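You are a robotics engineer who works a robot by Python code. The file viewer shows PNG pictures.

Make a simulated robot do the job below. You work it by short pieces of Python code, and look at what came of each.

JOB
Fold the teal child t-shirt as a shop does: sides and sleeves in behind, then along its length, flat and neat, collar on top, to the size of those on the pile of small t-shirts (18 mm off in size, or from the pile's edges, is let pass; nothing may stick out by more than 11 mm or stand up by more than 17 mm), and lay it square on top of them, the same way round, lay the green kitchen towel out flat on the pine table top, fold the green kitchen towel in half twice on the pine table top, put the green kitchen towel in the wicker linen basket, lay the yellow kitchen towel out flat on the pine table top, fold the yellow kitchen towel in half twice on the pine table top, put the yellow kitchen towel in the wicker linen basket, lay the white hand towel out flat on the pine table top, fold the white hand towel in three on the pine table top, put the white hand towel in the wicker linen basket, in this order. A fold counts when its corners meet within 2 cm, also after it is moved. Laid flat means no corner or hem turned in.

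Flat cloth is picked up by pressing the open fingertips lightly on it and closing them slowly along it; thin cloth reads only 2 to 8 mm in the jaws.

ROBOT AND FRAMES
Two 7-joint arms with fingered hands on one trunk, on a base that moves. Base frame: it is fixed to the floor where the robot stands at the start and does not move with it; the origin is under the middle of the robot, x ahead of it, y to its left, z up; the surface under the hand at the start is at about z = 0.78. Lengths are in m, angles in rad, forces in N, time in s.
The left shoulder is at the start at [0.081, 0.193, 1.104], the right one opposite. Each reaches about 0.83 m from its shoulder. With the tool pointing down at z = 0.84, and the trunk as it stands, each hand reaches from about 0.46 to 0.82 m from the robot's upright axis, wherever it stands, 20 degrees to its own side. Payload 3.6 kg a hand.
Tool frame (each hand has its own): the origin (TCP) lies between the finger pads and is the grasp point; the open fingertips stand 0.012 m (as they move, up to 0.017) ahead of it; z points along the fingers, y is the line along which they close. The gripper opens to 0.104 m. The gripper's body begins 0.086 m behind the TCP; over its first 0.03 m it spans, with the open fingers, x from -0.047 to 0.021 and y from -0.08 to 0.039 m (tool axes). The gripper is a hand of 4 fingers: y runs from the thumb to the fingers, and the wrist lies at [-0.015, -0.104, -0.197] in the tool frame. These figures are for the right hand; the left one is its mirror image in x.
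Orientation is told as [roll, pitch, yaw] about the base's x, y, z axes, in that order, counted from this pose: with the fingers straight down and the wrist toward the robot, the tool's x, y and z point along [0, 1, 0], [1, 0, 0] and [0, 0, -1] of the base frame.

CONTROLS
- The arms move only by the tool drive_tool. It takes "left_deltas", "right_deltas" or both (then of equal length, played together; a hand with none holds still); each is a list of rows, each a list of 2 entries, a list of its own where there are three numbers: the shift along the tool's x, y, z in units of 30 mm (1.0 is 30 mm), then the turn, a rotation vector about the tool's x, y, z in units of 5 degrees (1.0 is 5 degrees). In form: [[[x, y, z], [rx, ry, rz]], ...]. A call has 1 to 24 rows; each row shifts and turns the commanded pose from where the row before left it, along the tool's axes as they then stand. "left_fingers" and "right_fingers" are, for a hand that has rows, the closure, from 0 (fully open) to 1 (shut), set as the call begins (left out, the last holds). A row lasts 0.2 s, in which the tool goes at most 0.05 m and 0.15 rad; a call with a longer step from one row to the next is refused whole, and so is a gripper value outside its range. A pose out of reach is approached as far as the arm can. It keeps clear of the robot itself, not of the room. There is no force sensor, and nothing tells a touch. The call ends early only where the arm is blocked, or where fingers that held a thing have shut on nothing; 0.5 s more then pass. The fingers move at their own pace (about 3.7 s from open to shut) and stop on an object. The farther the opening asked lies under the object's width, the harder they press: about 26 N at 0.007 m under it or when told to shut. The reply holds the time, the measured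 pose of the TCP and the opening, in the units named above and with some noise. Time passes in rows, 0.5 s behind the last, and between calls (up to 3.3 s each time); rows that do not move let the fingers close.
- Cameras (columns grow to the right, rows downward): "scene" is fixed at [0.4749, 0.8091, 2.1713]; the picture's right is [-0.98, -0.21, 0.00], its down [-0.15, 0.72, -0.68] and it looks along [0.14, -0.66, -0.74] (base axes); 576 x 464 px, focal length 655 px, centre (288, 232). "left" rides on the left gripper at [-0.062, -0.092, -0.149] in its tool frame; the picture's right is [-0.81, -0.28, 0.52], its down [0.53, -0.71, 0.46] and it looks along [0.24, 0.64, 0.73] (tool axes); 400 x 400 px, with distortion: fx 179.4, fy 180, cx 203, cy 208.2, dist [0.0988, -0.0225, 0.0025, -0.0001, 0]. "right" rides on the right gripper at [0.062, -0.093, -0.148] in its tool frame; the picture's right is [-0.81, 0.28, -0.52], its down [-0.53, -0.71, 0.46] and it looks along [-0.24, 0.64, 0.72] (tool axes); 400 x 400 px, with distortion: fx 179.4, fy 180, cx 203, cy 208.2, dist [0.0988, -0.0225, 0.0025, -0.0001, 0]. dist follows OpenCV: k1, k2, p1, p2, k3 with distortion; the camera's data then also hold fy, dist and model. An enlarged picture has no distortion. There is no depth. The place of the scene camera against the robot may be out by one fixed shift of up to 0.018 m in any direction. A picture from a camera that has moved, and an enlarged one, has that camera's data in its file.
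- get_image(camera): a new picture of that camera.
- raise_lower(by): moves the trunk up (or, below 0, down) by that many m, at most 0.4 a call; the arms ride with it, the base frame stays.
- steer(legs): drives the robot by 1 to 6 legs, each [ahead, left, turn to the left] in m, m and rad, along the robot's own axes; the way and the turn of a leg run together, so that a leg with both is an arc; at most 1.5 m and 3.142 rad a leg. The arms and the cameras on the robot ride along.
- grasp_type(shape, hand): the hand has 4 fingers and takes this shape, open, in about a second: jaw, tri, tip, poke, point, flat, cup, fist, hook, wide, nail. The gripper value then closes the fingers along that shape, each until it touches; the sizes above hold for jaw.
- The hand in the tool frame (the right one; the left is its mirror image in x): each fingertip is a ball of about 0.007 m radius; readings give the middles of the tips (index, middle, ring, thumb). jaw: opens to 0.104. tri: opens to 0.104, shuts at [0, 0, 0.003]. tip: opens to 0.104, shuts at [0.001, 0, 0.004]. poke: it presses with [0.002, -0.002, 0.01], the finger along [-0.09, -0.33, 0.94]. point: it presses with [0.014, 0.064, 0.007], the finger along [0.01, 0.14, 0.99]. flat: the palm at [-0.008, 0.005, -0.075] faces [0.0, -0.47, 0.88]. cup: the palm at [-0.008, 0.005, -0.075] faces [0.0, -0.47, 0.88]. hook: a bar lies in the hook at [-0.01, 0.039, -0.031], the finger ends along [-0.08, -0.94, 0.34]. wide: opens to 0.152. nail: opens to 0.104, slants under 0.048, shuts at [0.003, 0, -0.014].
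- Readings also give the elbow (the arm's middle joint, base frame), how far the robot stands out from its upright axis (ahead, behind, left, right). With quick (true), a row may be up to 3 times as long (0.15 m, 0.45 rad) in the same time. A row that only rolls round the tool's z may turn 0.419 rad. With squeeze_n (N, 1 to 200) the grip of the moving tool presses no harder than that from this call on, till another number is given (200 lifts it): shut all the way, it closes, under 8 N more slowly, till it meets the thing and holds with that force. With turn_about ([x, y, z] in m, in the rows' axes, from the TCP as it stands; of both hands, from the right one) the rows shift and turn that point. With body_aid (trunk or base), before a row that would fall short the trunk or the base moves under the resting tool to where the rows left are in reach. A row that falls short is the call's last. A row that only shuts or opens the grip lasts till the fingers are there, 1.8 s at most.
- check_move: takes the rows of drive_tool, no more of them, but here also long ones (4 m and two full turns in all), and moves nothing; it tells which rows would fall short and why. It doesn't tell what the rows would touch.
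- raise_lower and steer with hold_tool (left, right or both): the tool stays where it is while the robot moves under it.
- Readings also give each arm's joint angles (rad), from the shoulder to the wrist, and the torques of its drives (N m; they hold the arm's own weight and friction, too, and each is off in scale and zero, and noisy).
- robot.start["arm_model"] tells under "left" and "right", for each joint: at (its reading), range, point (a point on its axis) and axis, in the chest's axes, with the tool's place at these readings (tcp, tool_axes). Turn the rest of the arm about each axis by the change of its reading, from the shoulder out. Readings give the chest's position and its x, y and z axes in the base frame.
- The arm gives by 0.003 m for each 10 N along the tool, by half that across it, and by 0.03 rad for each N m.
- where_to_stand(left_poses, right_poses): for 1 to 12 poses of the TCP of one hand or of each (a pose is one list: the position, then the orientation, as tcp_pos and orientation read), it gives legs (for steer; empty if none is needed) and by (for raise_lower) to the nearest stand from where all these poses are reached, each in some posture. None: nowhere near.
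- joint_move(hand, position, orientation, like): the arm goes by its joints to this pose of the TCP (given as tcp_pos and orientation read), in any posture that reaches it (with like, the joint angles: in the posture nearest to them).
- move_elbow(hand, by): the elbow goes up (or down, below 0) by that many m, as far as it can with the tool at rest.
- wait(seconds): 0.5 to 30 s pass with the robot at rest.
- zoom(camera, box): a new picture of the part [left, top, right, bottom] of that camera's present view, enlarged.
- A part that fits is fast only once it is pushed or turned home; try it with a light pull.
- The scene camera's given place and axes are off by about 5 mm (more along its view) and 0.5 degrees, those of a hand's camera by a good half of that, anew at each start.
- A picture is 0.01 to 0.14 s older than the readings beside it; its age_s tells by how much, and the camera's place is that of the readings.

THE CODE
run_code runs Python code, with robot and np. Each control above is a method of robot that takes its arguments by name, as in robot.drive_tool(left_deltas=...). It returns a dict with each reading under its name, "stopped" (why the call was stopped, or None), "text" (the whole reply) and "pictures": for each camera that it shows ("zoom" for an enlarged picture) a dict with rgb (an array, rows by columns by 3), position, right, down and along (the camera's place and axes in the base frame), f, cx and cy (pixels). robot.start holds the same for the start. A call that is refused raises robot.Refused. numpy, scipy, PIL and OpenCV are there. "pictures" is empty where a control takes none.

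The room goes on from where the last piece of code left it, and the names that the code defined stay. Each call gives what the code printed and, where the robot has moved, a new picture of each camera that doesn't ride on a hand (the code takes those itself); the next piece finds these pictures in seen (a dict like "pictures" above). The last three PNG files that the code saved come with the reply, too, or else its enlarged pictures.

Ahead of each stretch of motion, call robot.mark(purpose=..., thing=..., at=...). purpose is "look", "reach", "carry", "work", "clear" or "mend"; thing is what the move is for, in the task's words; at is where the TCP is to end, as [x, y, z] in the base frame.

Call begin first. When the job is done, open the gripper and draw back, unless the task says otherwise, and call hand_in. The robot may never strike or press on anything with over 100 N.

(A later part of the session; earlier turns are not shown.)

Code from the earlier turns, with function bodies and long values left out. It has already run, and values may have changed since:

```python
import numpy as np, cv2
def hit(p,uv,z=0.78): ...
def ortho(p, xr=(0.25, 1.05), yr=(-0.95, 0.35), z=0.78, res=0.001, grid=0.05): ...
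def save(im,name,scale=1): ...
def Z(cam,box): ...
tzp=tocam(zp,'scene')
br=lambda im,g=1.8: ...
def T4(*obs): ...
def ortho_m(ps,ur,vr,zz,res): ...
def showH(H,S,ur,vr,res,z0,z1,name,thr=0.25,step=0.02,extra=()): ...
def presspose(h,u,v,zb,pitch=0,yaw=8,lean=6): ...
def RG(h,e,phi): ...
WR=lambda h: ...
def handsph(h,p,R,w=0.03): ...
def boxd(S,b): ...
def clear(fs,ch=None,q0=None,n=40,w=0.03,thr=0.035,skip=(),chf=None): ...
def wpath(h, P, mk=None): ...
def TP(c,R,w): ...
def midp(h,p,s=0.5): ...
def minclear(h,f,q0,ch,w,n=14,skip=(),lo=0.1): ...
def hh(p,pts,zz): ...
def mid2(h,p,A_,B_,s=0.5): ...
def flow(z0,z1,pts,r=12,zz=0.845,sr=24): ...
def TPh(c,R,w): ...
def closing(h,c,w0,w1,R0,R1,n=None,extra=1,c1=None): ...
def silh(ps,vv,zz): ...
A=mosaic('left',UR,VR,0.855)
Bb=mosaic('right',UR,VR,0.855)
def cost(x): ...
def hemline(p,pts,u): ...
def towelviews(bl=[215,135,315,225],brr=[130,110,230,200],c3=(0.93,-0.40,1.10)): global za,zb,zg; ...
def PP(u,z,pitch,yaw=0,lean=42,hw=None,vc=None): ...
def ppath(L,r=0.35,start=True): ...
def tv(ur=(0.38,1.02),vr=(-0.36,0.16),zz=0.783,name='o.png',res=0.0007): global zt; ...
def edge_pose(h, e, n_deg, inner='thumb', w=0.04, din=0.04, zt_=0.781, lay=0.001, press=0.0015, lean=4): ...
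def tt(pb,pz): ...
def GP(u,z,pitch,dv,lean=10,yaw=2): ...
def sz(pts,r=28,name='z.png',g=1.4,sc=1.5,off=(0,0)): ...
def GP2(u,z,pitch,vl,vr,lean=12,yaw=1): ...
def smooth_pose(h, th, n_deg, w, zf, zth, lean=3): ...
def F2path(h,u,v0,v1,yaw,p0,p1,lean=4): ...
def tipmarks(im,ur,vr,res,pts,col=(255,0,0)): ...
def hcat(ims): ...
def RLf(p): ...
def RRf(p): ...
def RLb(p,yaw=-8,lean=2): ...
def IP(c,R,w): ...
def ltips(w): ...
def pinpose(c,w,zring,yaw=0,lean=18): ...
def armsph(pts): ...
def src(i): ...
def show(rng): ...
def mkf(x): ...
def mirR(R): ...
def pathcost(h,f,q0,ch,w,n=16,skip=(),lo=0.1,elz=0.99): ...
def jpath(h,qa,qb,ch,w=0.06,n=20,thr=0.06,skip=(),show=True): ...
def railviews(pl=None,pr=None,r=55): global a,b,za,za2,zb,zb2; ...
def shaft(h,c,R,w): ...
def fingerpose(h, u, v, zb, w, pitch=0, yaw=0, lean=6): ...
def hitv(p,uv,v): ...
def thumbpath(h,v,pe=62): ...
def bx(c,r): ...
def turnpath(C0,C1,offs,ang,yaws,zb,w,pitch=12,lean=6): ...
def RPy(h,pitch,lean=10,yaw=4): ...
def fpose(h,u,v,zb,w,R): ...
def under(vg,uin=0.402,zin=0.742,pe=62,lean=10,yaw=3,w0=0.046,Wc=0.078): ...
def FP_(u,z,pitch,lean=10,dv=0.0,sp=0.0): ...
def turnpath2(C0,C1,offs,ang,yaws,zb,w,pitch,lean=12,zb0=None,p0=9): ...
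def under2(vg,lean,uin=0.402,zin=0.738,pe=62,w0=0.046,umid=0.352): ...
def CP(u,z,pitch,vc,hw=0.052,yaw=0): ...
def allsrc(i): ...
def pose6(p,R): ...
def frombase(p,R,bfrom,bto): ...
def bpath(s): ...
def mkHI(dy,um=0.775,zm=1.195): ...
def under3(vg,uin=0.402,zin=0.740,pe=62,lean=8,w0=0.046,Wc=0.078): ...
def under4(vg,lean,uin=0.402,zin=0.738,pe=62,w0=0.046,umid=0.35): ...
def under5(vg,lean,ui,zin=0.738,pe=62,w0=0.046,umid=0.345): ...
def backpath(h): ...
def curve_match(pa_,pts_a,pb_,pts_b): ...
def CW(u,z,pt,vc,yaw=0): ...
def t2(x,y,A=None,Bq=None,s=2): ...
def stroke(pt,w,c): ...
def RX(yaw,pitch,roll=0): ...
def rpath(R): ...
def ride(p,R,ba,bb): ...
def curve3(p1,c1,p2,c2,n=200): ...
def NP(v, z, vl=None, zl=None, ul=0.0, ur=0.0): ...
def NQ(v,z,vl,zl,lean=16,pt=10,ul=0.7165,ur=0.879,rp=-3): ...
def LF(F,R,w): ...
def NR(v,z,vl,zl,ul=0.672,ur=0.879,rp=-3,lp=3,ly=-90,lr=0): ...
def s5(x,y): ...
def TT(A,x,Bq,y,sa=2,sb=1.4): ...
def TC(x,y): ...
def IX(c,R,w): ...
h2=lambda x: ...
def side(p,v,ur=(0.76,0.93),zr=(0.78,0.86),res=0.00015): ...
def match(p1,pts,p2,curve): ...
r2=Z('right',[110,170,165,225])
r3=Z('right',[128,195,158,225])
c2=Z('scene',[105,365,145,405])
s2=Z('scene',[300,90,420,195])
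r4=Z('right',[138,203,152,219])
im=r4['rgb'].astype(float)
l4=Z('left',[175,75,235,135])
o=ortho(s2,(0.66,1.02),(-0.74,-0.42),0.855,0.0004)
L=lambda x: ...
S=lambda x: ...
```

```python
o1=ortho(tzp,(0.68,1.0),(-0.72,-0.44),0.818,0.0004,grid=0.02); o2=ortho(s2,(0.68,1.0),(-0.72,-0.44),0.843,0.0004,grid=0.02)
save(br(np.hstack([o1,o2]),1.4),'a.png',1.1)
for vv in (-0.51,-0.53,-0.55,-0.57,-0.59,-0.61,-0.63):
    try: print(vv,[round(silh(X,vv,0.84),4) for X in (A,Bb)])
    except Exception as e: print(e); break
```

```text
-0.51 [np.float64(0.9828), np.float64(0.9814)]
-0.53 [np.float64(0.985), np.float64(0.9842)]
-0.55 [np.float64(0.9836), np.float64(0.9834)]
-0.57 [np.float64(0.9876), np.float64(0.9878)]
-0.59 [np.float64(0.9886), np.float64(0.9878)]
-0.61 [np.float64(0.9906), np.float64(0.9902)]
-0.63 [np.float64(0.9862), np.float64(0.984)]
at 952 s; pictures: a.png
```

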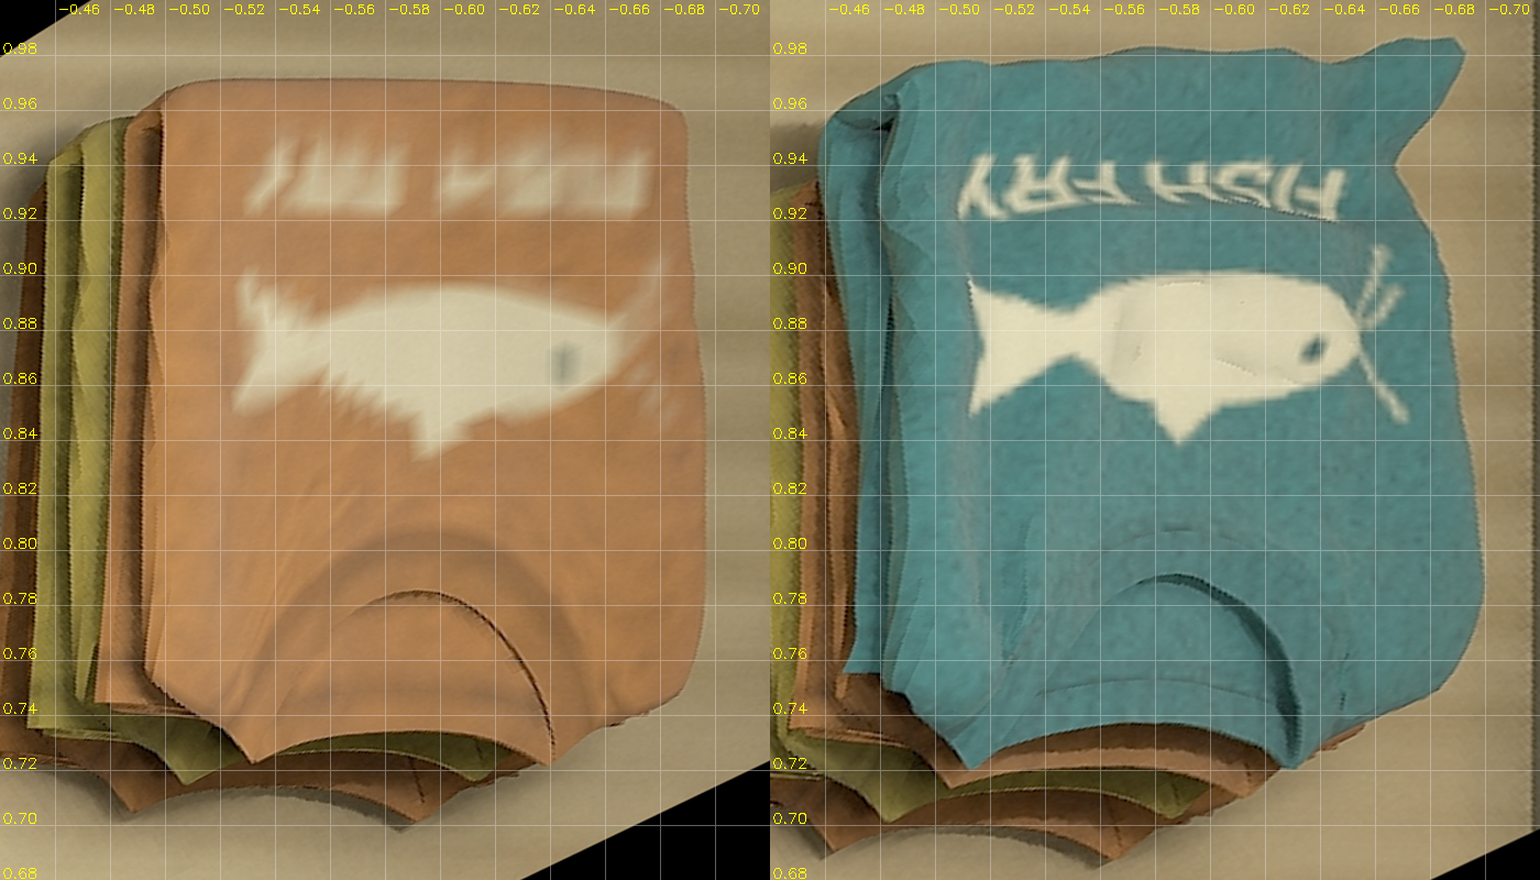

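Request:
hand_in()

```text
Handed in.
```

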